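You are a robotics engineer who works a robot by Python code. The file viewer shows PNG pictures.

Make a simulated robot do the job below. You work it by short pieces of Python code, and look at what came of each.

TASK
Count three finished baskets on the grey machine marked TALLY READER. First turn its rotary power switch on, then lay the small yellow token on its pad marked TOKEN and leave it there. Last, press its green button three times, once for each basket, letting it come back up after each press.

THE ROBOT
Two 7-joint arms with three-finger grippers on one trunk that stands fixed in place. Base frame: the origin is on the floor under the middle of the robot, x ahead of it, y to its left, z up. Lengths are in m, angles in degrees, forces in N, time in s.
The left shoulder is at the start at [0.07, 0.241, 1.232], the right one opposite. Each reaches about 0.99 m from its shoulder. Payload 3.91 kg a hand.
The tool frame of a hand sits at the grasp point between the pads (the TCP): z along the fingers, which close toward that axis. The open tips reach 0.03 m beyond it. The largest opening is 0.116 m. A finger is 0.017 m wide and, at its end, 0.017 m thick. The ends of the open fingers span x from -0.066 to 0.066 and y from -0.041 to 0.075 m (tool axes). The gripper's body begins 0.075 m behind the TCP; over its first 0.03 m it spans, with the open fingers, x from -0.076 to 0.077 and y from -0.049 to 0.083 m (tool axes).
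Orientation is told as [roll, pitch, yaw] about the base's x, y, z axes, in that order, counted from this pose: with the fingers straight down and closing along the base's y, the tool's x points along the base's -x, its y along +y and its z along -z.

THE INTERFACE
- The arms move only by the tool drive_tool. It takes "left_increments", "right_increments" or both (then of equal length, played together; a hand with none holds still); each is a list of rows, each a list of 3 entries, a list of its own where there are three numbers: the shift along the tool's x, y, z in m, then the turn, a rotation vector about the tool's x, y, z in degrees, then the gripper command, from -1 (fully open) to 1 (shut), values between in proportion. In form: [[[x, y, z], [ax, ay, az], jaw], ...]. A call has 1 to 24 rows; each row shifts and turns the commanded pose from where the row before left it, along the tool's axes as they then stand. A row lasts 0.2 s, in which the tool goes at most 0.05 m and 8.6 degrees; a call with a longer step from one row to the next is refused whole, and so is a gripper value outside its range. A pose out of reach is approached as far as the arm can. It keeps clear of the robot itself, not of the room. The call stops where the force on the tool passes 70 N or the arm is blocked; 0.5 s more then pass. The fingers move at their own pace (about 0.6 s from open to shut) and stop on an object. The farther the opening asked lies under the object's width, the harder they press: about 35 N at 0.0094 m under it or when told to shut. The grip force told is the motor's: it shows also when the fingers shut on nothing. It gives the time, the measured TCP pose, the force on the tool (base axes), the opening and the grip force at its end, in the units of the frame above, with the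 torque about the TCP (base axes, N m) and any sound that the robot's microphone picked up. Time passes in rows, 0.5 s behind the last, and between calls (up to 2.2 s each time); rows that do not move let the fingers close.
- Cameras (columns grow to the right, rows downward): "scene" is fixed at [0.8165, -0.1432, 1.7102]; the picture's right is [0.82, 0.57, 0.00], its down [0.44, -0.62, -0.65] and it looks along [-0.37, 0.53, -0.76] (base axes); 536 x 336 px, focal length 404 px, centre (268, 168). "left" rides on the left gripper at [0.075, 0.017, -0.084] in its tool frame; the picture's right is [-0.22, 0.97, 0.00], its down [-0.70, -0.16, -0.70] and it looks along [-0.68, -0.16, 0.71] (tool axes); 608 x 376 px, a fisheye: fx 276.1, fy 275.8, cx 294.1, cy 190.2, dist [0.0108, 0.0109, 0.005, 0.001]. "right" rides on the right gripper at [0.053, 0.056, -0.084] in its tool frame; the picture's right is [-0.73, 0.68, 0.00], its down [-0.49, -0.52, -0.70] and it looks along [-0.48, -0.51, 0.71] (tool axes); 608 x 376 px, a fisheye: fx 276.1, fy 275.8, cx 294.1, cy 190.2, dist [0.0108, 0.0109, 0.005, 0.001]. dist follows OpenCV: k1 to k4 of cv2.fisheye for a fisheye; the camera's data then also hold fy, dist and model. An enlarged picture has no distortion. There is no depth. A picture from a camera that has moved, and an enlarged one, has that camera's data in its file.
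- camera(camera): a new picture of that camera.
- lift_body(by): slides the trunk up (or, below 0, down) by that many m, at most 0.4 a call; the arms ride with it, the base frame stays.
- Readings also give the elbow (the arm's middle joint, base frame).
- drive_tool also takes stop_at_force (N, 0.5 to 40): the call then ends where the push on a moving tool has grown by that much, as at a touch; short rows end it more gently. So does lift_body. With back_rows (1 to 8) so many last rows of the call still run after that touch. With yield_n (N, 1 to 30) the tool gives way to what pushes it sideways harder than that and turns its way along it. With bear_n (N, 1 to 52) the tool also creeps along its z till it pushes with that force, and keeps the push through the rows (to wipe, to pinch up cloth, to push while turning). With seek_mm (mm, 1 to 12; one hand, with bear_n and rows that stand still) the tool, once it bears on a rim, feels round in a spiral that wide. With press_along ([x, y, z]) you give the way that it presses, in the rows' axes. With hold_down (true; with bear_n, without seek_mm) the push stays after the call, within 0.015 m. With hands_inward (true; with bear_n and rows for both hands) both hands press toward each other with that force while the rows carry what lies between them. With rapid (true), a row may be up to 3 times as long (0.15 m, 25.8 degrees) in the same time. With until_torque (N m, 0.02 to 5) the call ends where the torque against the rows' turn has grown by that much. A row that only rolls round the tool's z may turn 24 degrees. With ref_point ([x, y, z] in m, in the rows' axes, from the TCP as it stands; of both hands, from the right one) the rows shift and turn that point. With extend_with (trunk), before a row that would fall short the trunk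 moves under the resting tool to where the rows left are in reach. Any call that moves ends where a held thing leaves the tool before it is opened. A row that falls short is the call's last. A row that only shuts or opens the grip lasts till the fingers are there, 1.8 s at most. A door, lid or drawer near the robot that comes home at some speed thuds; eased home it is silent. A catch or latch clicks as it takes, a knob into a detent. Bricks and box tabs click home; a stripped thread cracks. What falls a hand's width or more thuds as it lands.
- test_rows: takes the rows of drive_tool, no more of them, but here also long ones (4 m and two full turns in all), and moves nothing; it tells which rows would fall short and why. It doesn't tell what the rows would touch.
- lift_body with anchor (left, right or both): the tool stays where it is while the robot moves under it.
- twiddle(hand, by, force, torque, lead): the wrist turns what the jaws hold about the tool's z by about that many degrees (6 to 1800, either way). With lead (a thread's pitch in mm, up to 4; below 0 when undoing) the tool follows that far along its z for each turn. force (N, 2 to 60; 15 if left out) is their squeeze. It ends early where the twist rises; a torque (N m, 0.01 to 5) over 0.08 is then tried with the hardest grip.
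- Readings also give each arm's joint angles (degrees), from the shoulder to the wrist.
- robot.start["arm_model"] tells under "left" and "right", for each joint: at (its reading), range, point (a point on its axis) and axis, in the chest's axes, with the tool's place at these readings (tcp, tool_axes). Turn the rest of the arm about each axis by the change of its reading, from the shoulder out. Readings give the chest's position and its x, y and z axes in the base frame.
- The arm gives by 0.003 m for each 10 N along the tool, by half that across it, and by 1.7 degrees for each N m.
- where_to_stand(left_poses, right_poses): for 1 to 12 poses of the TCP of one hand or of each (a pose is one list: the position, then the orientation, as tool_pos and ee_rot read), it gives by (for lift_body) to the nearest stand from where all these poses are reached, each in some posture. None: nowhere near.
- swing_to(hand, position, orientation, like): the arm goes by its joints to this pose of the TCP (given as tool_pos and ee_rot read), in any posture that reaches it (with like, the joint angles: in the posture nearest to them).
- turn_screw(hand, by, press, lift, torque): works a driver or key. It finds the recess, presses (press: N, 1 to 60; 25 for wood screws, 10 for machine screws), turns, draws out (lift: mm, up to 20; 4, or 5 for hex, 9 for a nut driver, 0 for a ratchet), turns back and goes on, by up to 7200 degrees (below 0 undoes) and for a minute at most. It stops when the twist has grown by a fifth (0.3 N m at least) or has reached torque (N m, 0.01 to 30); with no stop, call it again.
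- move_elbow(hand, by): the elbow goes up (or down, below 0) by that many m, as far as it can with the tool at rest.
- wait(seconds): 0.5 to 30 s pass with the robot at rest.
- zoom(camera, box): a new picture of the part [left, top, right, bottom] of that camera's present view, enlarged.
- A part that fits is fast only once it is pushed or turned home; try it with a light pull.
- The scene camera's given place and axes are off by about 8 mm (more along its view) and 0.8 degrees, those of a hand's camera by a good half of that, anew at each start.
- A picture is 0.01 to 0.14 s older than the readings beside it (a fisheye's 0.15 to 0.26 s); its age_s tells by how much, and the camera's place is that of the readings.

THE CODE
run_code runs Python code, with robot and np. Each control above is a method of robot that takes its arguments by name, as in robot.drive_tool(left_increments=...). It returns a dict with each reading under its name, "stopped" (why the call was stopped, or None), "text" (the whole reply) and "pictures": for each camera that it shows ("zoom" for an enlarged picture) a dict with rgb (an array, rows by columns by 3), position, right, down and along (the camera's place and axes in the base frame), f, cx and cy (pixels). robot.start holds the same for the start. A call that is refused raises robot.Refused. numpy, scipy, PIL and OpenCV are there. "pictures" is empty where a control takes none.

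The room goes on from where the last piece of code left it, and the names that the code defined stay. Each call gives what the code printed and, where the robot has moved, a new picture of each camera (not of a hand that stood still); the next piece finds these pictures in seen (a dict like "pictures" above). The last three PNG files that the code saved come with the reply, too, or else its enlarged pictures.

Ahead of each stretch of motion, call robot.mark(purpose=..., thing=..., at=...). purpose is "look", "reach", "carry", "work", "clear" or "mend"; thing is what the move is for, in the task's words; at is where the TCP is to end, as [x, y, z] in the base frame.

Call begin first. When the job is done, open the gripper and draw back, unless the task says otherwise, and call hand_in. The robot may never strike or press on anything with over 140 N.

Request:
begin()

```text
The code runs in /workdir/runs/start0.
t: 0.0
left_tool_pos: [0.4334, 0.5648, 1.2308]
left_ee_rot: [0.0, -0.1, -0.1]
left_ft_force: [0.1, -0.2, 0.2]
left_torque: [-0.01, 0.01, 0.02]
left_opening: 0.1159
left_grip_force: 0.1
left_joint angles: [161.3, -0.6, -50.5, 101.3, 38.9, -80.1, -32.4]
left_elbow: [0.2082, 0.262, 1.5766]
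right_tool_pos: [0.4344, -0.0267, 1.1929]
right_ee_rot: [0.0, 0.0, -0.1]
right_ft_force: [-0.1, 0.1, -0.7]
right_torque: [-0.01, 0.03, 0.02]
right_opening: 0.1162
right_grip_force: 0.0
right_joint angles: [133.2, 30.6, 74.1, 116.0, 96.2, 98.6, -132.6]
right_elbow: [0.3198, -0.403, 1.4557]
trunk travel left (down, up): [-0.769, 0.071]
chest position: [0.0046, 0.0012, 1.2312]
chest axes: [[1.0, -0.0004, -0.0033], [0.0004, 1.0, -0.0008], [0.0033, 0.0008, 1.0]]
at 0 s; pictures: scene, right, left
```

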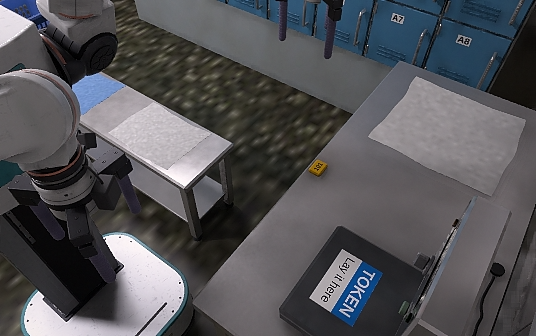

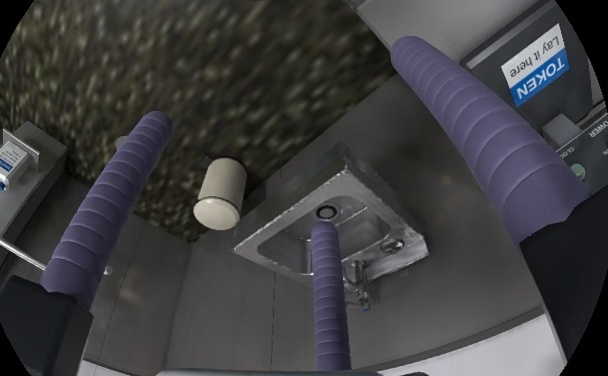

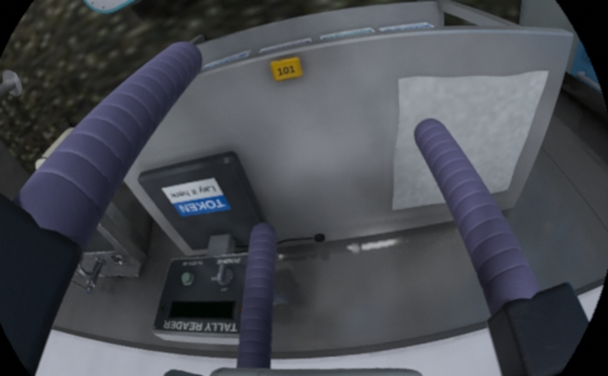

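```python
import json
from PIL import Image
print({k:v for k,v in robot.start.items() if k not in('pictures','text')})
for k,p in robot.start['pictures'].items():
    print(k,{a:b for a,b in p.items() if a!='rgb'})
z1=robot.zoom(camera='left',box=[140,235,290,345])
z2=robot.zoom(camera='scene',box=[370,180,536,336])
z3=robot.zoom(camera='right',box=[480,60,608,220])
for z in (z1,z2,z3):
    p=z['pictures']['zoom'];print(p['rgb'].shape,{a:b for a,b in p.items() if a!='rgb'})
```

```text
{'stopped': None, 't': 0.0, 'left_tool_pos': [0.4334, 0.5648, 1.2308], 'left_ee_rot': [0.0, -0.1, -0.1], 'left_ft_force': [0.1, -0.2, 0.2], 'left_torque': [-0.01, 0.01, 0.02], 'left_opening': 0.1159, 'left_grip_force': 0.1, 'left_joint angles': [161.3, -0.6, -50.5, 101.3, 38.9, -80.1, -32.4], 'left_elbow': [0.2082, 0.262, 1.5766], 'right_tool_pos': [0.4344, -0.0267, 1.1929], 'right_ee_rot': [0.0, 0.0, -0.1], 'right_ft_force': [-0.1, 0.1, -0.7], 'right_torque': [-0.01, 0.03, 0.02], 'right_opening': 0.1162, 'right_grip_force': 0.0, 'right_joint angles': [133.2, 30.6, 74.1, 116.0, 96.2, 98.6, -132.6], 'right_elbow': [0.3198, -0.403, 1.4557], 'trunk travel left (down, up)': [-0.769, 0.071], 'chest position': [0.0046, 0.0012, 1.2312], 'chest axes': [[1.0, -0.0004, -0.0033], [0.0004, 1.0, -0.0008], [0.0033, 0.0008, 1.0]], 'arm_model': {'left': {'at': [161.27, -0.65, -50.54, 101.28, 38.88, -80.07, -32.38], 'range': [[-66.0, 170.0], [-23.0, 147.0], [-147.0, 147.0], [2.0, 144.0], [-164.0, 164.0], [-164.0, 164.0], [-172.0, 172.0]], 'point': [[0.066, 0.1641, 0.0007], [0.066, 0.24, 0.0008], [0.1013, 0.2386, 0.1061], [0.2033, 0.2606, 0.3454], [0.2836, 0.3599, 0.3276], [0.4245, 0.5613, 0.2283], [0.4249, 0.5614, 0.1733]], 'axis': [[0.0, -1.0, -0.0008], [-0.9481, -0.0003, 0.318], [-0.3179, 0.0121, -0.948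], [-0.7297, 0.6353, 0.2528], [-0.5315, -0.7596, 0.3748], [0.4599, -0.7325, 0.5019], [-0.0064, -0.0017, 1.0]], 'slides': [False, False, False, False, False, False, False], 'tcp': [0.426, 0.5617, 0.0033], 'tool_axes': [[-1.0, 0.0009, -0.0064], [0.0009, 1.0, 0.0017], [0.0064, 0.0017, -1.0]]}, 'right': {'at': [133.16, 30.56, 74.08, 115.99, 96.17, 98.59, -132.58], 'range': [[-66.0, 170.0], [-23.0, 147.0], [-147.0, 147.0], [2.0, 144.0], [-164.0, 164.0], [-164.0, 164.0], [-172.0, 172.0]], 'point': [[0.066, -0.1661, 0.0005], [0.066, -0.242, 0.0004], [0.1355, -0.2985, 0.066], [0.3154, -0.4035, 0.2235], [0.3682, -0.2859, 0.2257], [0.4251, -0.0294, 0.1897], [0.4254, -0.0294, 0.1347]], 'axis': [[0.0, -1.0, -0.0008], [0.6864, 0.0006, -0.7272], [0.6262, -0.509, 0.5907], [-0.5587, 0.2356, 0.7952], [0.2145, 0.9672, -0.1358], [-0.6344, 0.5873, -0.5027], [0.0052, 0.0014, -1.0]], 'slides': [False, False, False, False, False, False, False], 'tcp': [0.4263, -0.0291, -0.0353], 'tool_axes': [[-1.0, 0.0011, -0.0052], [0.001, 1.0, 0.0014], [0.0052, 0.0014, -1.0]]}}}
scene {'position': array([ 0.8165, -0.1432,  1.7102]), 'right': array([0.8192, 0.5735, 0.    ]), 'down': array([ 0.4368, -0.624 , -0.648 ]), 'along': array([-0.3716,  0.5309, -0.7616]), 'f': 403.8, 'cx': 268.0, 'cy': 168.0, 'age_s': 0.063}
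right {'position': array([0.3805, 0.029 , 1.2768]), 'right': array([0.7329, 0.6803, 0.0008]), 'down': array([ 0.486 , -0.5243,  0.6992]), 'along': array([ 0.4761, -0.5121, -0.715 ]), 'f': 276.1, 'cx': 294.1, 'cy': 190.2, 'fy': 275.8, 'dist': array([0.0108, 0.0109, 0.005 , 0.001 ]), 'model': 'fisheye', 'age_s': 0.192}
left {'position': array([0.3588, 0.5811, 1.3142]), 'right': array([ 2.253e-01,  9.743e-01, -5.000e-04]), 'down': array([ 0.6957, -0.1604,  0.7002]), 'along': array([ 0.6821, -0.1581, -0.714 ]), 'f': 276.1, 'cx': 294.1, 'cy': 190.2, 'fy': 275.8, 'dist': array([0.0108, 0.0109, 0.005 , 0.001 ]), 'model': 'fisheye', 'age_s': 0.25}
(608, 608, 3) {'position': array([0.3588, 0.5811, 1.3142]), 'right': array([ 2.253e-01,  9.743e-01, -5.000e-04]), 'down': array([ 0.6957, -0.1604,  0.7002]), 'along': array([ 0.6821, -0.1581, -0.714 ]), 'f': 886.8, 'cx': 621.1, 'cy': -81.4, 'age_s': 0.25}
(336, 536, 3) {'position': array([ 0.8165, -0.1432,  1.7102]), 'right': array([0.8192, 0.5735, 0.    ]), 'down': array([ 0.4368, -0.624 , -0.648 ]), 'along': array([-0.3716,  0.5309, -0.7616]), 'f': 869.7, 'cx': -41.2, 'cy': -25.8, 'age_s': 0.063}
(608, 608, 3) {'position': array([0.3805, 0.029 , 1.2768]), 'right': array([0.7329, 0.6803, 0.0008]), 'down': array([ 0.486 , -0.5243,  0.6992]), 'along': array([ 0.4761, -0.5121, -0.715 ]), 'f': 261.0, 'cx': 48.1, 'cy': 559.6, 'age_s': 0.192}
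at 0 s; pictures: 002_zoom.png, 003_zoom.png, 004_zoom.png
```

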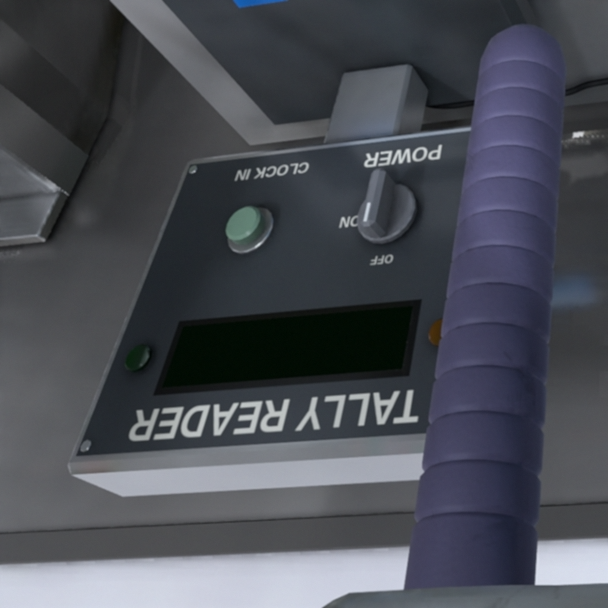

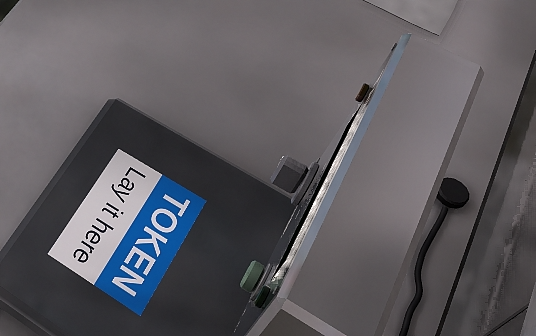

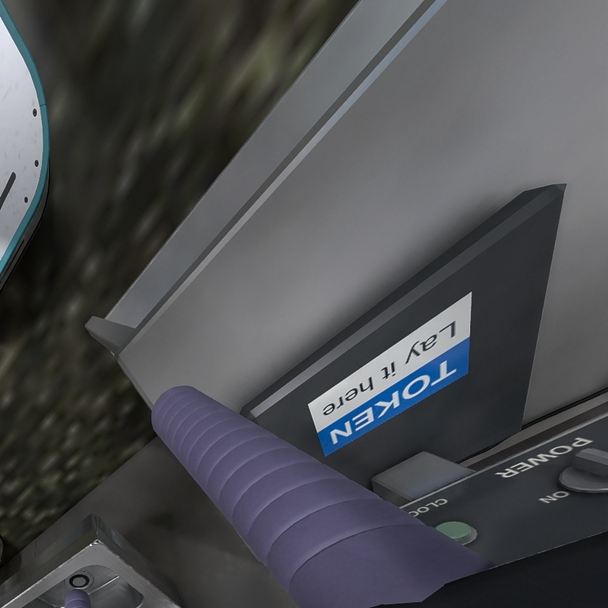

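```python
import cv2
Z={}
def zm(name,cam,box,up=1):
    p=robot.zoom(camera=cam,box=box)['pictures']['zoom'];Z[name]=p
    im=Image.fromarray(np.asarray(p['rgb']).astype(np.uint8))
    if up!=1: im=im.resize((int(im.width*up),int(im.height*up)),Image.BICUBIC)
    im.save(name+'.png');p['up']=up
    return p
def ray(p,u,v):
    up=p.get('up',1)
    if up!=1: u=(u+.5)/up-.5; v=(v+.5)/up-.5
    if p.get('model')=='fisheye':
        K=np.array([[p['f'],0,p['cx']],[0,p['fy'],p['cy']],[0,0,1]])
        x,y=cv2.fisheye.undistortPoints(np.array([[[u,v]]],float),K,np.array(p['dist']))[0,0]
    else: x=(u-p['cx'])/p['f'];y=(v-p['cy'])/p['f']
    d=np.array(p['along'])+x*np.array(p['right'])+y*np.array(p['down'])
    return np.array(p['position']),d/np.linalg.norm(d)
def tri(*rs):
    A=np.zeros((3,3));b=np.zeros(3)
    for o,d in rs:
        M=np.eye(3)-np.outer(d,d);A+=M;b+=M@o
    X=np.linalg.solve(A,b)
    return X,[float(np.linalg.norm(np.cross(X-o,d))) for o,d in rs]
def onz(r,z):
    o,d=r;return o+d*(z-o[2])/d[2]
def proj(p,X):
    d=np.array(X)-p['position'];c=np.array([d@p['right'],d@p['down'],d@p['along']])
    if p.get('model')=='fisheye':
        K=np.array([[p['f'],0,p['cx']],[0,p['fy'],p['cy']],[0,0,1]])
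        return cv2.fisheye.projectPoints(c.reshape(1,1,3),np.zeros(3),np.zeros(3),K,np.array(p['dist']))[0][0,0]
    up=p.get('up',1)
    return (np.array([p['cx']+p['f']*c[0]/c[2],p['cy']+p['f']*c[1]/c[2]])+.5)*up-.5
np.set_printoptions(precision=4,suppress=True)
Z['L0']=z1['pictures']['zoom'];Z['S0']=z2['pictures']['zoom'];Z['R0']=z3['pictures']['zoom']
zm('L1','left',[130,140,280,270],1.5)
zm('S1','scene',[380,235,470,325],2)
zm('L2','left',[172,245,242,305],1.5)
```

```text
at 0 s; pictures: L1.png, S1.png, L2.png
```

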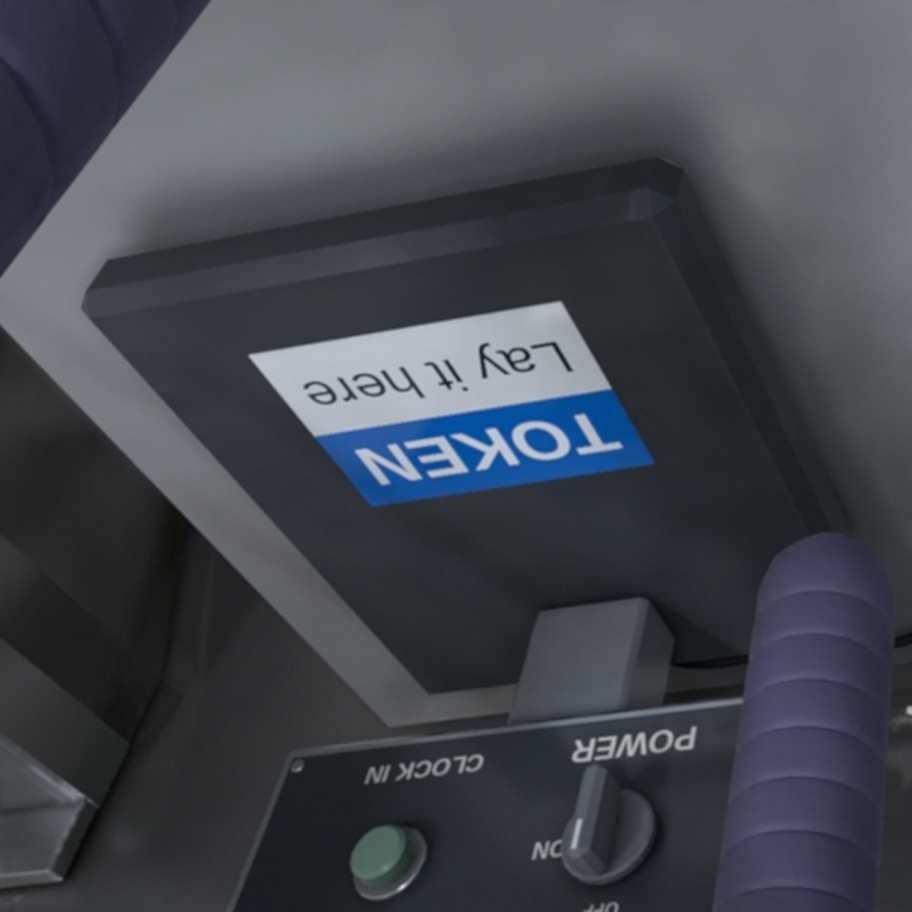

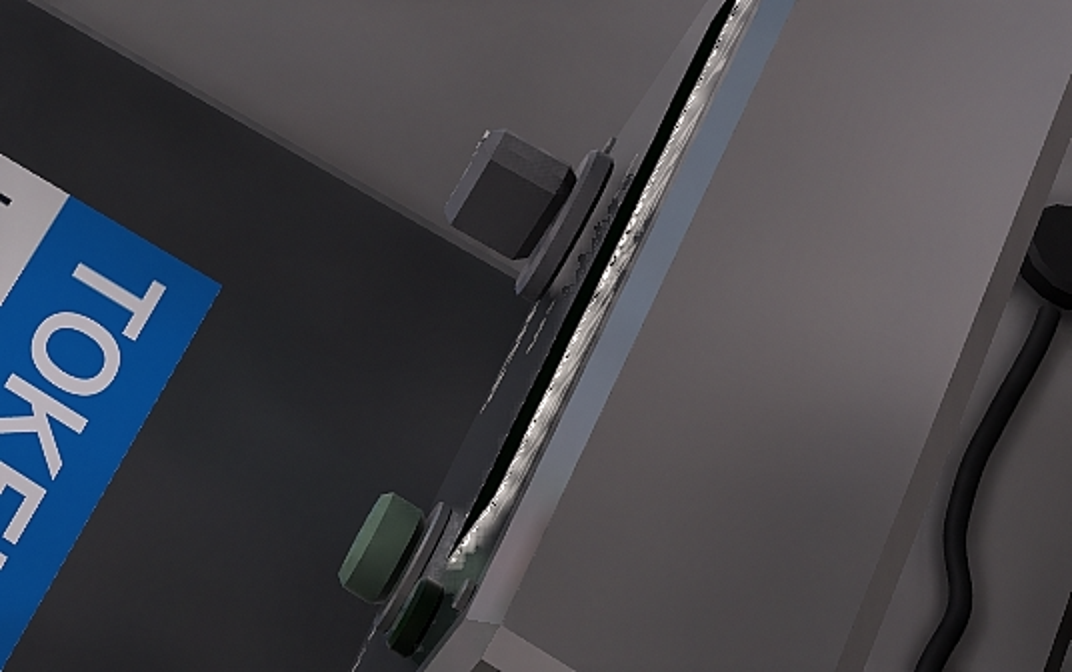

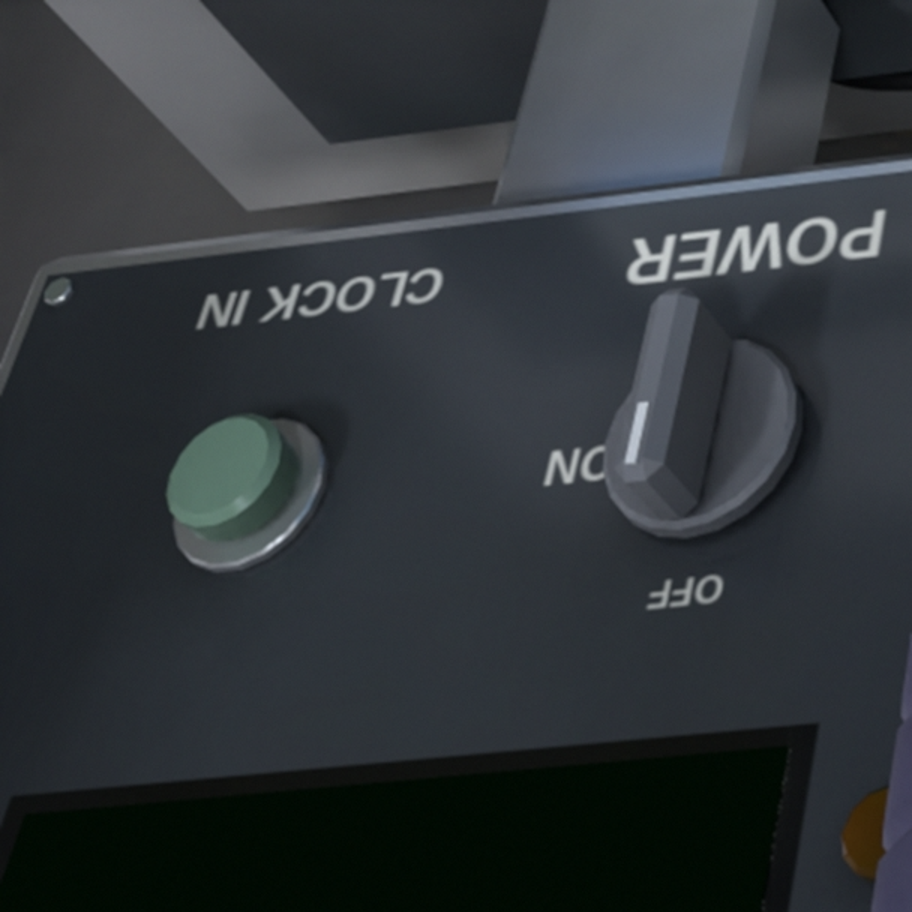

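```python
zm('L3','left',[256,40,316,100],1.5)
zm('S2','scene',[288,148,348,188],2)
zm('S3','scene',[270,220,430,336],2)
```

```text
at 0 s; pictures: L3.png, S2.png, S3.png
```

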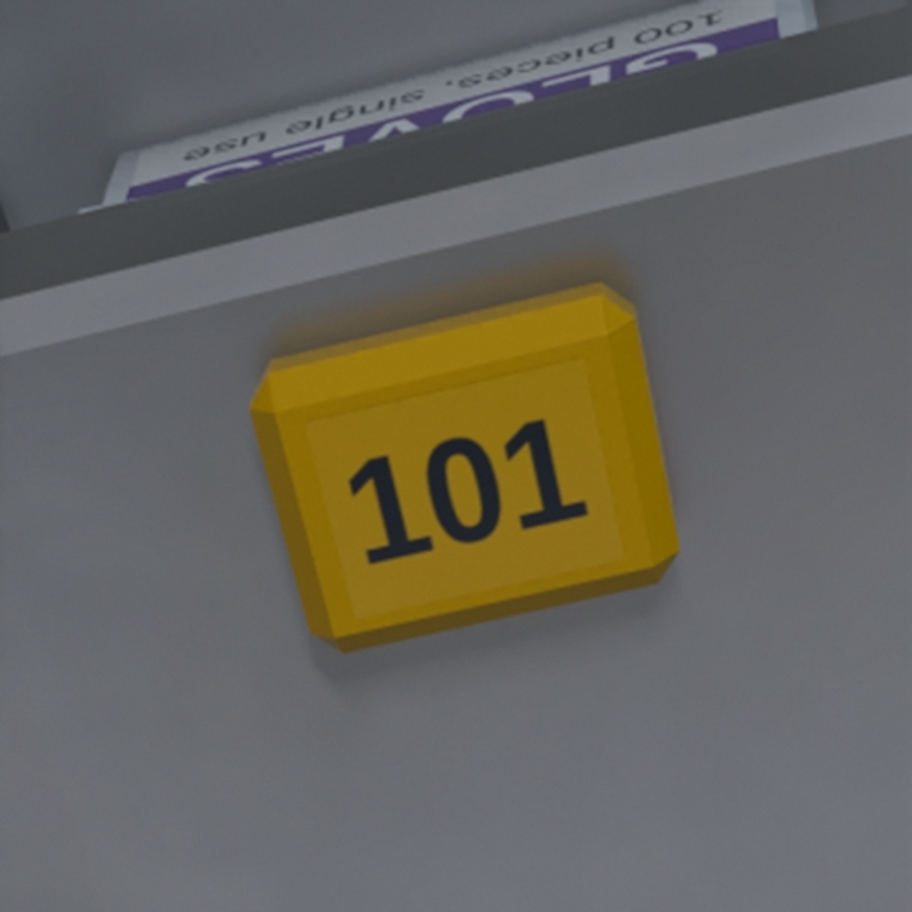

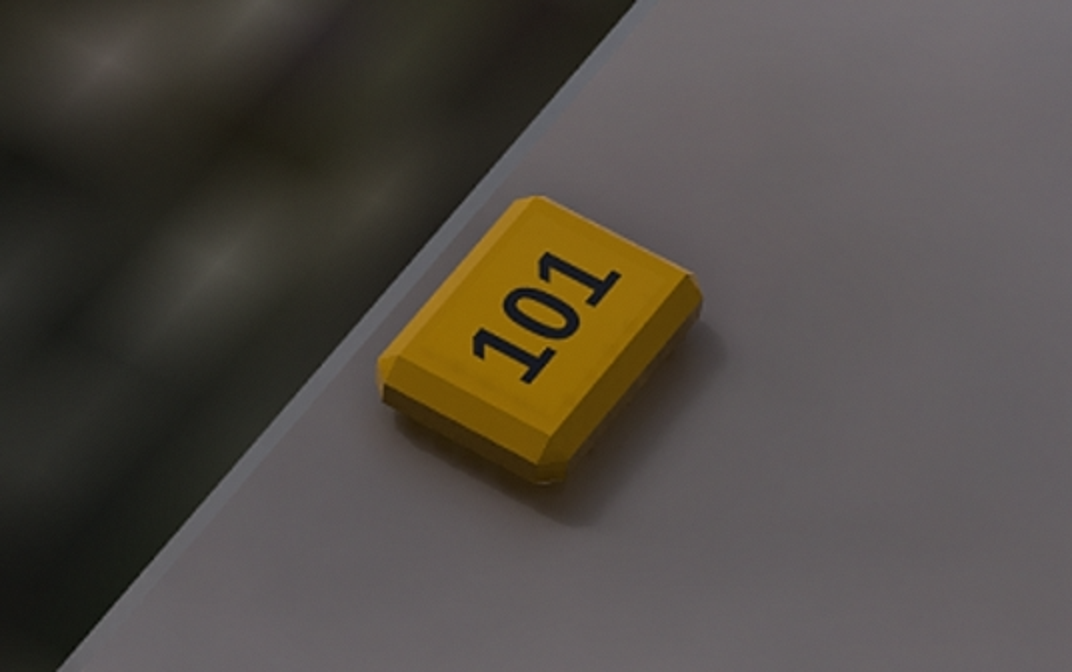

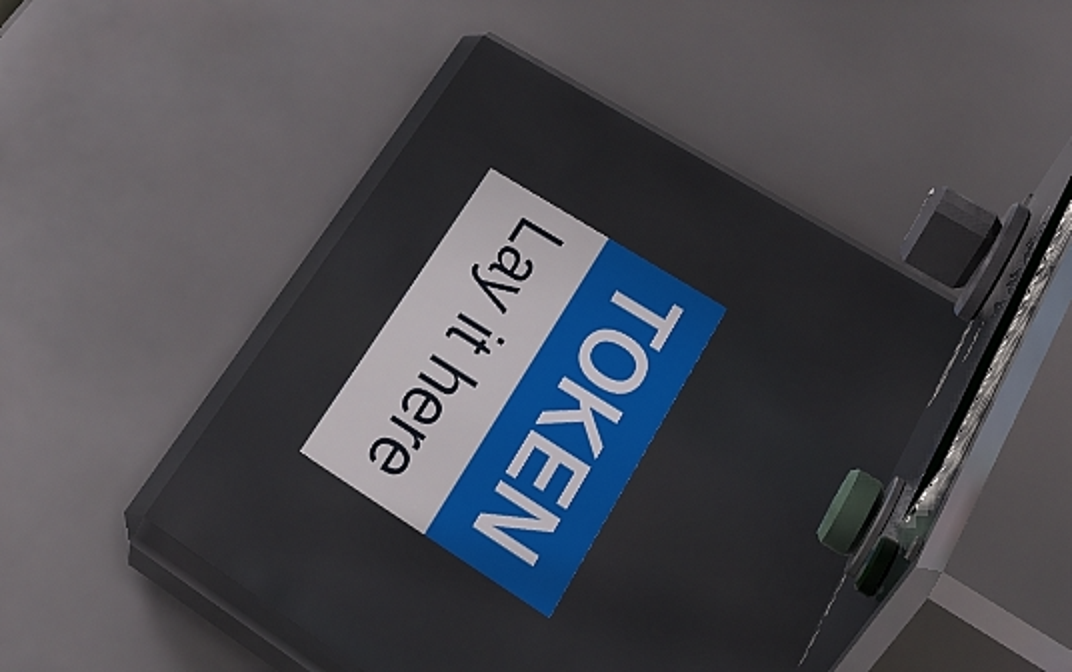

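```python
r=lambda n,u,v: ray(Z[n],u,v)
lab={'Lw':[('L1',561,301),('S3',491,168),('R0',471,292)],
'Lb':[('L1',655,463),('S3',727,308),('R0',469,373)],
'Rw':[('L1',249,354),('S3',300,451),('R0',307,403)],
'Rb':[('L1',373,506),('S3',550,617),('R0',326,457)],
'tok0':[('L3',464,490),('S2',541,315)],
'btn':[('L2',224,466),('S1',361,540),('R0',453,530)],
'mark':[('L2',631,462),('S1',485,133)]}
for k,v in lab.items():
    print(k,tri(*[r(*a) for a in v]))
    if len(v)==3:
        print('   LS',tri(r(*v[0]),r(*v[1])),'LR',tri(r(*v[0]),r(*v[2])))
zm('R1','right',[540,110,608,200],1.5)
zm('R2','right',[490,15,580,115],1.5)
zm('S4','scene',[390,185,536,336],2)
```

```text
Lw (array([0.6928, 0.3296, 0.8905]), [0.0014554708414777824, 0.002528201001266819, 0.0031057226940969015])
   LS (array([0.6932, 0.3284, 0.8877]), [6.009553537890151e-06, 6.009553538099966e-06]) LR (array([0.6911, 0.3309, 0.8929]), [0.0016004240386717633, 0.0016004240386716013])
Lb (array([0.7936, 0.3289, 0.8907]), [0.0021431897919286795, 0.0033627018324998022, 0.00435757698821473])
   LS (array([0.7945, 0.3273, 0.8869]), [7.964353678011979e-05, 7.964353678033152e-05]) LR (array([0.7904, 0.3304, 0.8941]), [0.0023100772337337453, 0.002310077233733575])
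Rw (array([0.6913, 0.1893, 0.8886]), [0.0003908786240430598, 0.0028650987438527016, 0.002927196453862747])
   LS (array([0.6917, 0.1875, 0.8866]), [0.0007362414150283743, 0.0007362414150283561]) LR (array([0.6899, 0.1913, 0.8908]), [0.0007097360431450826, 0.0007097360431448185])
Rb (array([0.7931, 0.1885, 0.8897]), [0.001976679034249104, 0.003574310581416701, 0.004416158430093175])
   LS (array([0.7933, 0.1865, 0.8861]), [0.0006136034641997561, 0.0006136034641998168]) LR (array([0.7909, 0.1909, 0.8925]), [0.002439867081624963, 0.0024398670816249994])
tok0 (array([0.5133, 0.5318, 0.8613]), [0.0004252294104720332, 0.00042522941047198247])
btn (array([0.85  , 0.2075, 1.034 ]), [0.0024428970003164837, 0.0035291606071558, 0.0048879847922624715])
   LS (array([0.8509, 0.2055, 1.0306]), [6.097578903480623e-05, 6.0975789034881796e-05]) LR (array([0.8464, 0.2099, 1.0365]), [0.002809484659057834, 0.002809484659058])
mark (array([0.8341, 0.3069, 1.0501]), [0.0008160972427563977, 0.0008160972427562878])
at 0 s; pictures: R1.png, R2.png, S4.png
```

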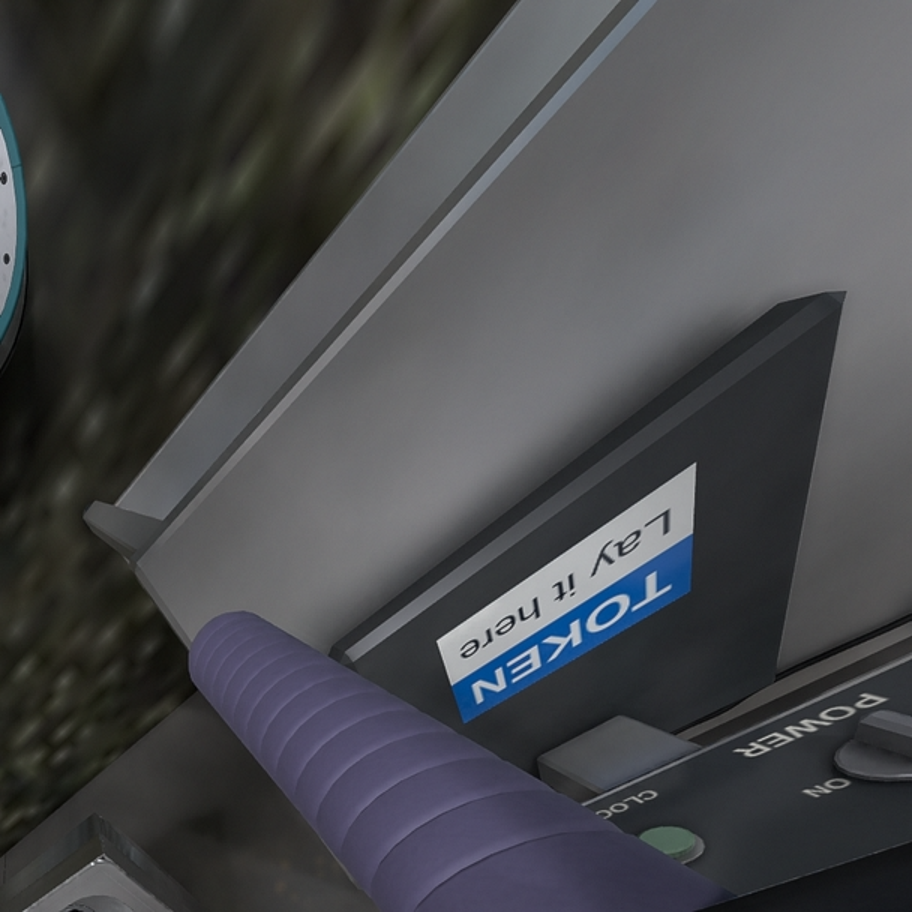

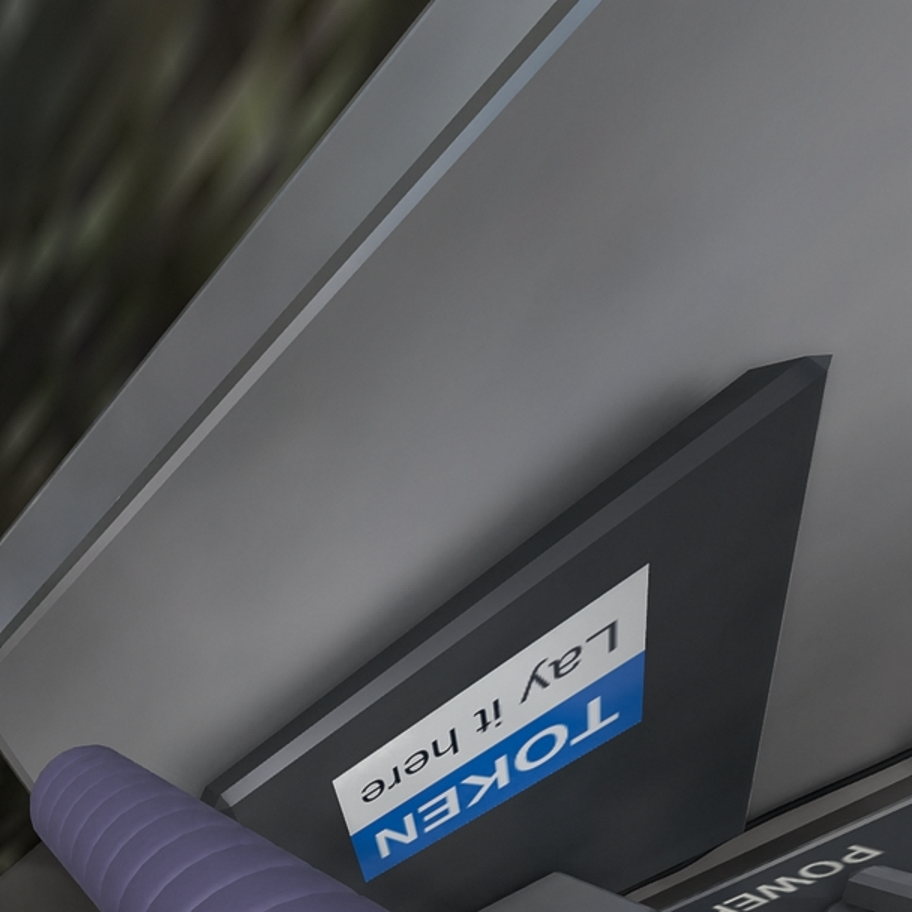

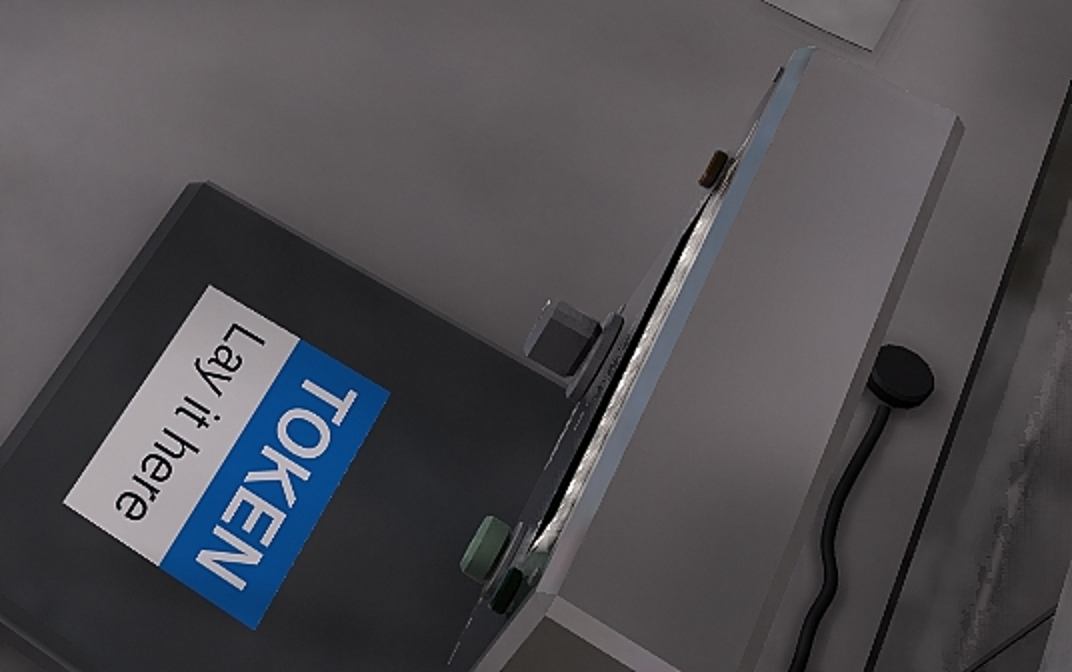

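```python
print('screw TR',tri(r('L0',86,447),r('S1',460,596)))
print('green lamp',tri(r('L0',136,357),r('S1',408,616)))
print('top corner',tri(r('L0',73,474),r('S1',498,626)))
print('POWER R',tri(r('L2',632,280),r('R1',738,752)))
print('ON N',tri(r('L2',546,486),r('R1',803,793)))
def onx(rr,x):
    o,d=rr;return o+d*(x-o[0])/d[0]
for n,a in dict(scrBR=('L2',57,291),scrTR=('L0',86,447),off=('L2',685,591),onN=('L2',562,467),on=('L2',580,466),power=('L2',757,248),clock=('L2',320,298),dispBL=('L0',421,300),dispBR=('L0',179,321),dispTL=('L0',409,375),dispTR=('L0',154,394),ring=('L2',250,494),disc=('L2',706,440)).items():
    print(n,onx(r(*a),0.865))
for n,a in dict(top=('L2',632,474),bot=('L2',672,295),m1=('L2',643,403),m2=('L2',631,462),l=('L2',637,380),rr=('L2',660,380)).items():
    print(n,onx(r(*a),0.8341))
print('token')
for a in [((604,338),(541,199)),((653,566),(686,273)),((339,637),(548,433)),((274,413),(396,356))]:
    print(tri(r('L3',*a[0]),r('S2',*a[1])))
for a in [(271,366),(603,291),(636,318),(679,551),(658,583),(344,652),(314,632),(250,407)]:
    print(onz(r('L3',*a),0.856))
for a in [(384,385),(535,463),(567,461),(702,297),(377,364)]:
    print('S',onz(r('S2',*a),0.856))
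zm('S5','scene',[0,130,170,300],2)
zm('S6','scene',[255,0,365,70],2)
```

```text
screw TR (array([0.8631, 0.1399, 1.1588]), [0.00044731360470163926, 0.0004473136047014918])
green lamp (array([0.86  , 0.1545, 1.1107]), [0.0008796722441183639, 0.0008796722441182837])
top corner (array([0.8696, 0.1324, 1.1709]), [0.0005081252041328854, 0.0005081252041328054])
POWER R (array([0.8608, 0.2814, 0.9919]), [0.0009922511318218156, 0.000992251131821819])
ON N (array([0.8608, 0.273 , 1.0372]), [0.00044259898086195757, 0.0004425989808619641])
scrBR [0.865  0.1377 0.9748]
scrTR [0.865  0.1377 1.158 ]
off [0.865  0.3058 1.0606]
onN [0.865  0.2731 1.0316]
on [0.865  0.2771 1.0318]
power [0.865  0.3066 0.9864]
clock [0.865  0.2052 0.9851]
dispBL [0.865  0.338  1.0897]
dispBR [0.865  0.1714 1.0878]
dispTL [0.865  0.338  1.1328]
dispTR [0.865  0.1717 1.1313]
ring [0.865  0.2031 1.0296]
disc [0.865  0.3038 1.0293]
top [0.8341 0.3068 1.0519]
bot [0.8341 0.307  1.0147]
m1 [0.8341 0.3059 1.0374]
m2 [0.8341 0.3061 1.0494]
l [0.8341 0.3035 1.0324]
rr [0.8341 0.3084 1.033 ]
token
(array([0.5   , 0.5536, 0.8612]), [0.000923204661436584, 0.0009232046614366331])
(array([0.5282, 0.5535, 0.8612]), [0.0005342190819164471, 0.0005342190819161857])
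(array([0.5274, 0.5109, 0.8614]), [1.0331408315175175e-05, 1.033140831532486e-05])
(array([0.4986, 0.5106, 0.8614]), [0.0001712653258946176, 0.00017126532589459376])
[0.4946 0.5109 0.856 ]
[0.4955 0.5538 0.856 ]
[0.4995 0.5572 0.856 ]
[0.5286 0.5566 0.856 ]
[0.532  0.5531 0.856 ]
[0.5314 0.5102 0.856 ]
[0.528 0.507 0.856]
[0.4987 0.5069 0.856 ]
S [0.4983 0.5085 0.856 ]
S [0.527  0.5084 0.856 ]
S [0.5311 0.5117 0.856 ]
S [0.5316 0.5551 0.856 ]
S [0.495  0.5117 0.856 ]
at 0 s; pictures: S5.png, S6.png
```

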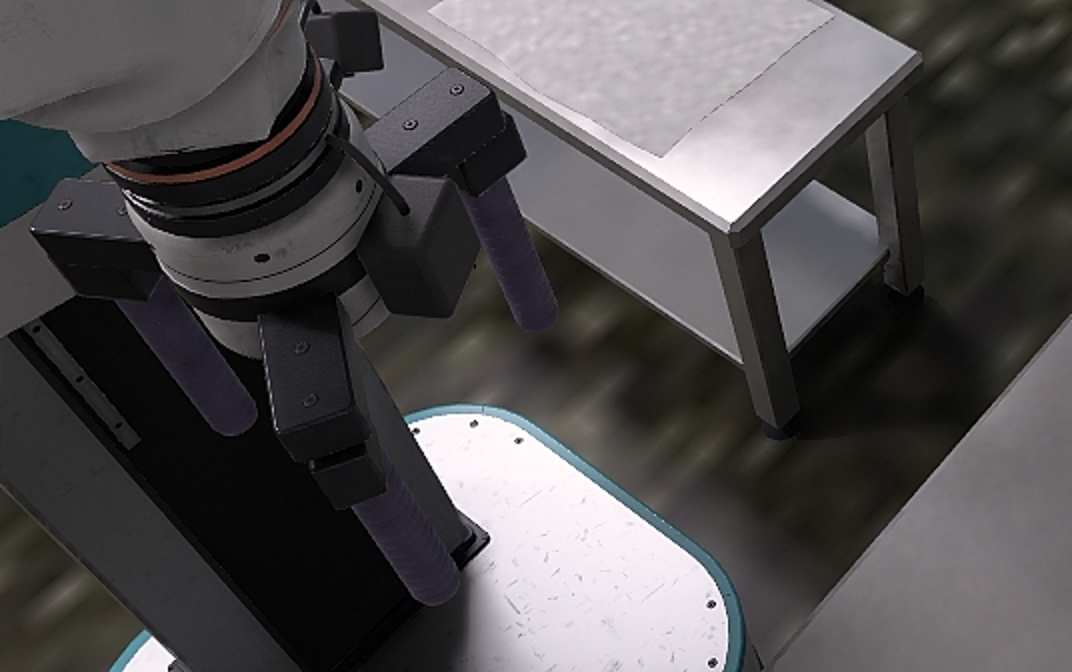

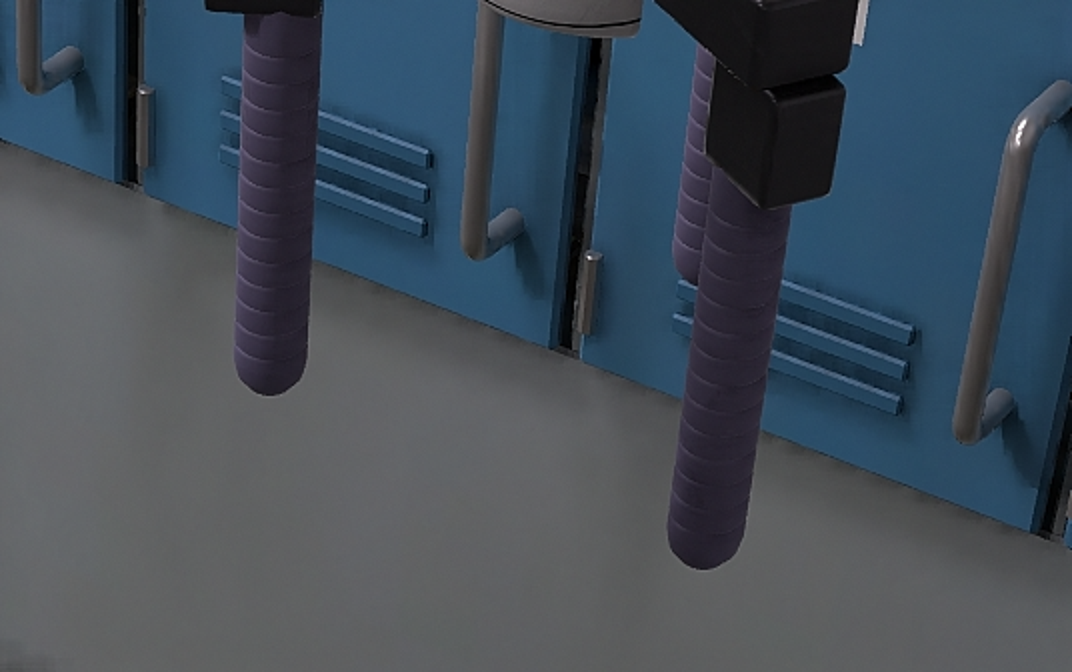

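```python
from scipy.spatial.transform import Rotation as Rot, Slerp
R0=np.diag([-1.,1,-1])
def RM(rpy): return Rot.from_euler('xyz',rpy,degrees=True).as_matrix()@R0
def Rz(a): return Rot.from_euler('z',a,degrees=True).as_matrix()
def jaw(o): return float(np.clip(1-2*o/0.116,-1,1))
def rows_from(p,R,poses):
    rows=[]
    for q,S,j in poses:
        rows.append([[float(a) for a in R.T@(q-p)],[float(a) for a in Rot.from_matrix(R.T@S).as_rotvec(degrees=True)],float(j)])
        p,R=q,S
    return rows
def bez(P,t):
    P=[np.array(a,float) for a in P]
    while len(P)>1: P=[(1-t)*a+t*b for a,b in zip(P,P[1:])]
    return P[0]
def ease(n,a=0.25):
    t=(np.arange(n)+.5)/n
    v=np.minimum(1,np.minimum(t,1-t)/a) if a>0 else np.ones(n)
    return np.cumsum(v)/v.sum()
def path(P,Ra,Rb,ja,jb,n,a=0.2,r0=0,r1=1):
    rv=Rot.from_matrix(Ra.T@Rb).as_rotvec()
    return [(bez(P,t),Ra@Rot.from_rotvec(rv*np.clip((t-r0)/(r1-r0),0,1)).as_matrix(),float(np.clip(ja+(jb-ja)*t,-1,1))) for t in ease(n,a)]
def chk(rows): print(len(rows),max(np.linalg.norm(x[0]) for x in rows),max(np.linalg.norm(x[1]) for x in rows))
def show(o):
    print({k:v for k,v in o.items() if k.startswith('left') or k in('t','stopped') or 'sound' in k})
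p0=np.array(robot.start['left_tool_pos']);Rs=RM(robot.start['left_ee_rot'])
RH=RM([0,-90,0]);print(RH)
pre=np.array([0.755,0.303,1.034])
ps=path([p0,[0.55,0.33,1.06],pre],Rs,RH,-1,jaw(0.05),18)
rows=rows_from(p0,Rs,ps);chk(rows)
print(robot.test_rows(left_increments=rows)['text'])
g=np.array([0.825,0.303,1.034])
ps2=ps+[(g,RH,0),(g,RH@Rz(90),0),(pre,RH@Rz(90),0)]
print(robot.test_rows(left_increments=rows_from(p0,Rs,ps2))['text'])
for yaw in (0,-90,-60,-120):
    ps3=ps2+[(np.array([0.513,0.532,0.96]),RM([0,0,yaw]),0),(np.array([0.513,0.532,0.878]),RM([0,0,yaw]),0),(np.array([0.72,0.26,0.92]),RM([0,0,yaw]),0)]
    print(yaw,robot.test_rows(left_increments=rows_from(p0,Rs,ps3))['text'])
```

```text
[[-0.  0.  1.]
 [ 0.  1.  0.]
 [-1.  0. -0.]]
18 0.038955447356131656 6.223849179884385
left hand would fall short: row 12, 13, 14, 15, 16, 17, 18 (row 12: the arm would meet the robot's body; short by 0.023 m and 5.0 degrees; another posture of the arm reaches the last pose; with extend_with the robot looks for a place from which the rows are in reach)
left hand would fall short: row 12, 13, 14, 15, 16, 17, 18, 19, 20, 21 (row 12: the arm would meet the robot's body; short by 0.023 m and 5.0 degrees; another posture of the arm reaches the last pose; with extend_with the robot looks for a place from which the rows are in reach)
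0 left hand would fall short: row 12, 13, 14, 15, 16, 17, 18, 19, 20, 21, 22, 23, 24 (row 12: the arm would meet the robot's body; short by 0.023 m and 5.0 degrees; another posture of the arm reaches the last pose; with extend_with the robot looks for a place from which the rows are in reach)
-90 left hand would fall short: row 12, 13, 14, 15, 16, 17, 18, 19, 20, 21, 22 (row 12: the arm would meet the robot's body; short by 0.023 m and 5.0 degrees; another posture of the arm reaches the last pose; with extend_with the robot looks for a place from which the rows are in reach)
-60 left hand would fall short: row 12, 13, 14, 15, 16, 17, 18, 19, 20, 21, 22 (row 12: the arm would meet the robot's body; short by 0.023 m and 5.0 degrees; another posture of the arm reaches the last pose; with extend_with the robot looks for a place from which the rows are in reach)
-120 left hand would fall short: row 12, 13, 14, 15, 16, 17, 18, 19, 20, 21, 22, 24 (row 12: the arm would meet the robot's body; short by 0.023 m and 5.0 degrees; another posture of the arm reaches the last pose; with extend_with the robot looks for a place from which the rows are in reach)
at 0 s; pictures: scene
```

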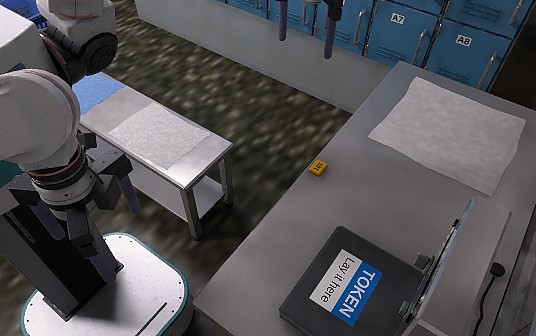

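```python
from scipy.optimize import least_squares
AM=robot.start['arm_model']
chest=np.array(robot.start['chest position']);CA=np.array(robot.start['chest axes']).T
def fk(q,hand='left',dz=0):
    m=AM[hand];R=np.eye(3);t=np.zeros(3);pts=[]
    for i in range(7):
        a=np.array(m['axis'][i]);a/=np.linalg.norm(a);p=np.array(m['point'][i])
        pts.append(chest+[0,0,dz]+CA@(R@p+t))
        Ri=Rot.from_rotvec(a*np.radians(q[i]-m['at'][i])).as_matrix()
        t=R@(p-Ri@p)+t;R=R@Ri
    return chest+[0,0,dz]+CA@(R@np.array(m['tcp'])+t),CA@R@np.array(m['tool_axes']).T,pts
q0=np.array(robot.start['left_joint angles'])
print(fk(q0))
def ik(p,R,qs,hand='left',dz=0,w=1e-5):
    rg=np.array(AM[hand]['range'])
    def f(q):
        a,B,_=fk(q,hand,dz)
        return np.r_[a-p,0.3*Rot.from_matrix(R.T@B).as_rotvec(),w*(q-qs)]
    s=least_squares(f,np.clip(qs,rg[:,0]+1,rg[:,1]-1),bounds=(rg[:,0],rg[:,1]))
    return s.x,np.linalg.norm(s.fun[:6])
q=q0
np.set_printoptions(precision=3,suppress=True,linewidth=160)
for p,R,j in ps:
    q,e=ik(p,R,q);print(q.round(0),round(e,4),fk(q)[2][3])
rng=np.random.default_rng(0);rg=np.array(AM['left']['range'])
for i in range(25):
    q,e=ik(pre,RH,rng.uniform(rg[:,0],rg[:,1]))
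    if e<0.002: print(q.round(0),fk(q)[2][3])
```

```text
(array([0.4308, 0.5624, 1.2324]), array([[-1.    ,  0.0021,  0.0033],
       [ 0.0021,  1.    , -0.0008],
       [-0.0033, -0.0008, -1.    ]]), [array([0.0707, 0.1653, 1.2316]), array([0.0707, 0.2412, 1.2316]), array([0.1063, 0.2399, 1.3368]), array([0.209 , 0.2623, 1.5758]), array([0.2893, 0.3615, 1.5575]), array([0.43  , 0.5626, 1.4574]), array([0.4303, 0.5626, 1.4024])])
[161.  -1. -50. 102.  39. -79. -33.] 0.0 [0.21  0.262 1.575]
[162.  -2. -49. 105.  40. -74. -35.] 0.0 [0.205 0.256 1.578]
[164.  -3. -46. 109.  41. -67. -38.] 0.0 [0.197 0.247 1.581]
[165.  -3. -43. 115.  44. -57. -43.] 0.0 [0.187 0.241 1.584]
[167.  -3. -38. 120.  47. -46. -49.] 0.0 [0.176 0.244 1.588]
[169.   1. -33. 125.  50. -34. -56.] 0.0 [0.165 0.262 1.59 ]
[170.   5. -28. 128.  60. -22. -71.] 0.0 [0.163 0.286 1.589]
[ 170.   12.  -22.  130.   90.  -11. -108.] 0.0 [0.163 0.328 1.581]
[ 160.   -1.  -24.  132.  129.  -30. -126.] 0.0 [0.223 0.25  1.57 ]
[ 154.   -5.  -23.  132.  148.  -42. -133.] 0.0 [0.259 0.223 1.551]
[ 149.   -6.  -21.  131.  162.  -51. -137.] 0.0 [0.289 0.211 1.531]
[ 144.   -7.  -21.  127.  164.  -57. -133.] 0.0221 [0.31  0.208 1.514]
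[ 145.   15.  -12.  122.  164.  -55. -156.] 0.0437 [0.302 0.346 1.503]
[ 139.   32.   -3.  118.  164.  -60. -172.] 0.0524 [0.302 0.44  1.444]
[ 131.   35.    3.  112.  164.  -67. -172.] 0.0556 [0.322 0.453 1.405]
[ 125.   37.    8.  107.  164.  -71. -172.] 0.0556 [0.335 0.459 1.376]
[ 121.   37.   11.  104.  164.  -74. -172.] 0.0546 [0.343 0.461 1.358]
[ 120.   38.   12.  103.  164.  -75. -172.] 0.0541 [0.345 0.461 1.352]
[ 62.  62.  96. 107. -46.  56. -86.] [0.249 0.554 1.14 ]
[ 45.  60. 117. 107. -45.  51. -94.] [0.229 0.547 1.092]
[104.  53.  43. 107. -47.  70. -66.] [0.308 0.525 1.267]
[ 38.  58. 125. 107. -43.  49. -98.] [0.221 0.54  1.071]
[107.  51.  39. 107. -47.  71. -63.] [0.314 0.517 1.28 ]
[ 53.  62. 107. 107. 163. -54. 119.] [0.239 0.551 1.116]
[ 68.  62.  89. 107. 164. -58. 128.] [0.256 0.554 1.155]
[  23.   48.  147.  107.  -37.   41. -114.] [0.196 0.505 1.002]
[ 68.  62.  89. 107. 164. -58. 128.] [0.255 0.554 1.155]
[114. -23. -27. 107. -19.  89.   6.] [0.398 0.11  1.348]
[121.  -4. -11. 107. -29.  91. -14.] [0.404 0.221 1.395]
[ 56.  62. 102. 107. -46.  55. -88.] [0.243 0.553 1.126]
[ 86.  60.  66. 107. -48.  63. -75.] [0.278 0.548 1.205]
[  23.   48.  147.  107.  -37.   41. -114.] [0.196 0.505 1.002]
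at 0 s; pictures: none, as the robot has not moved
```

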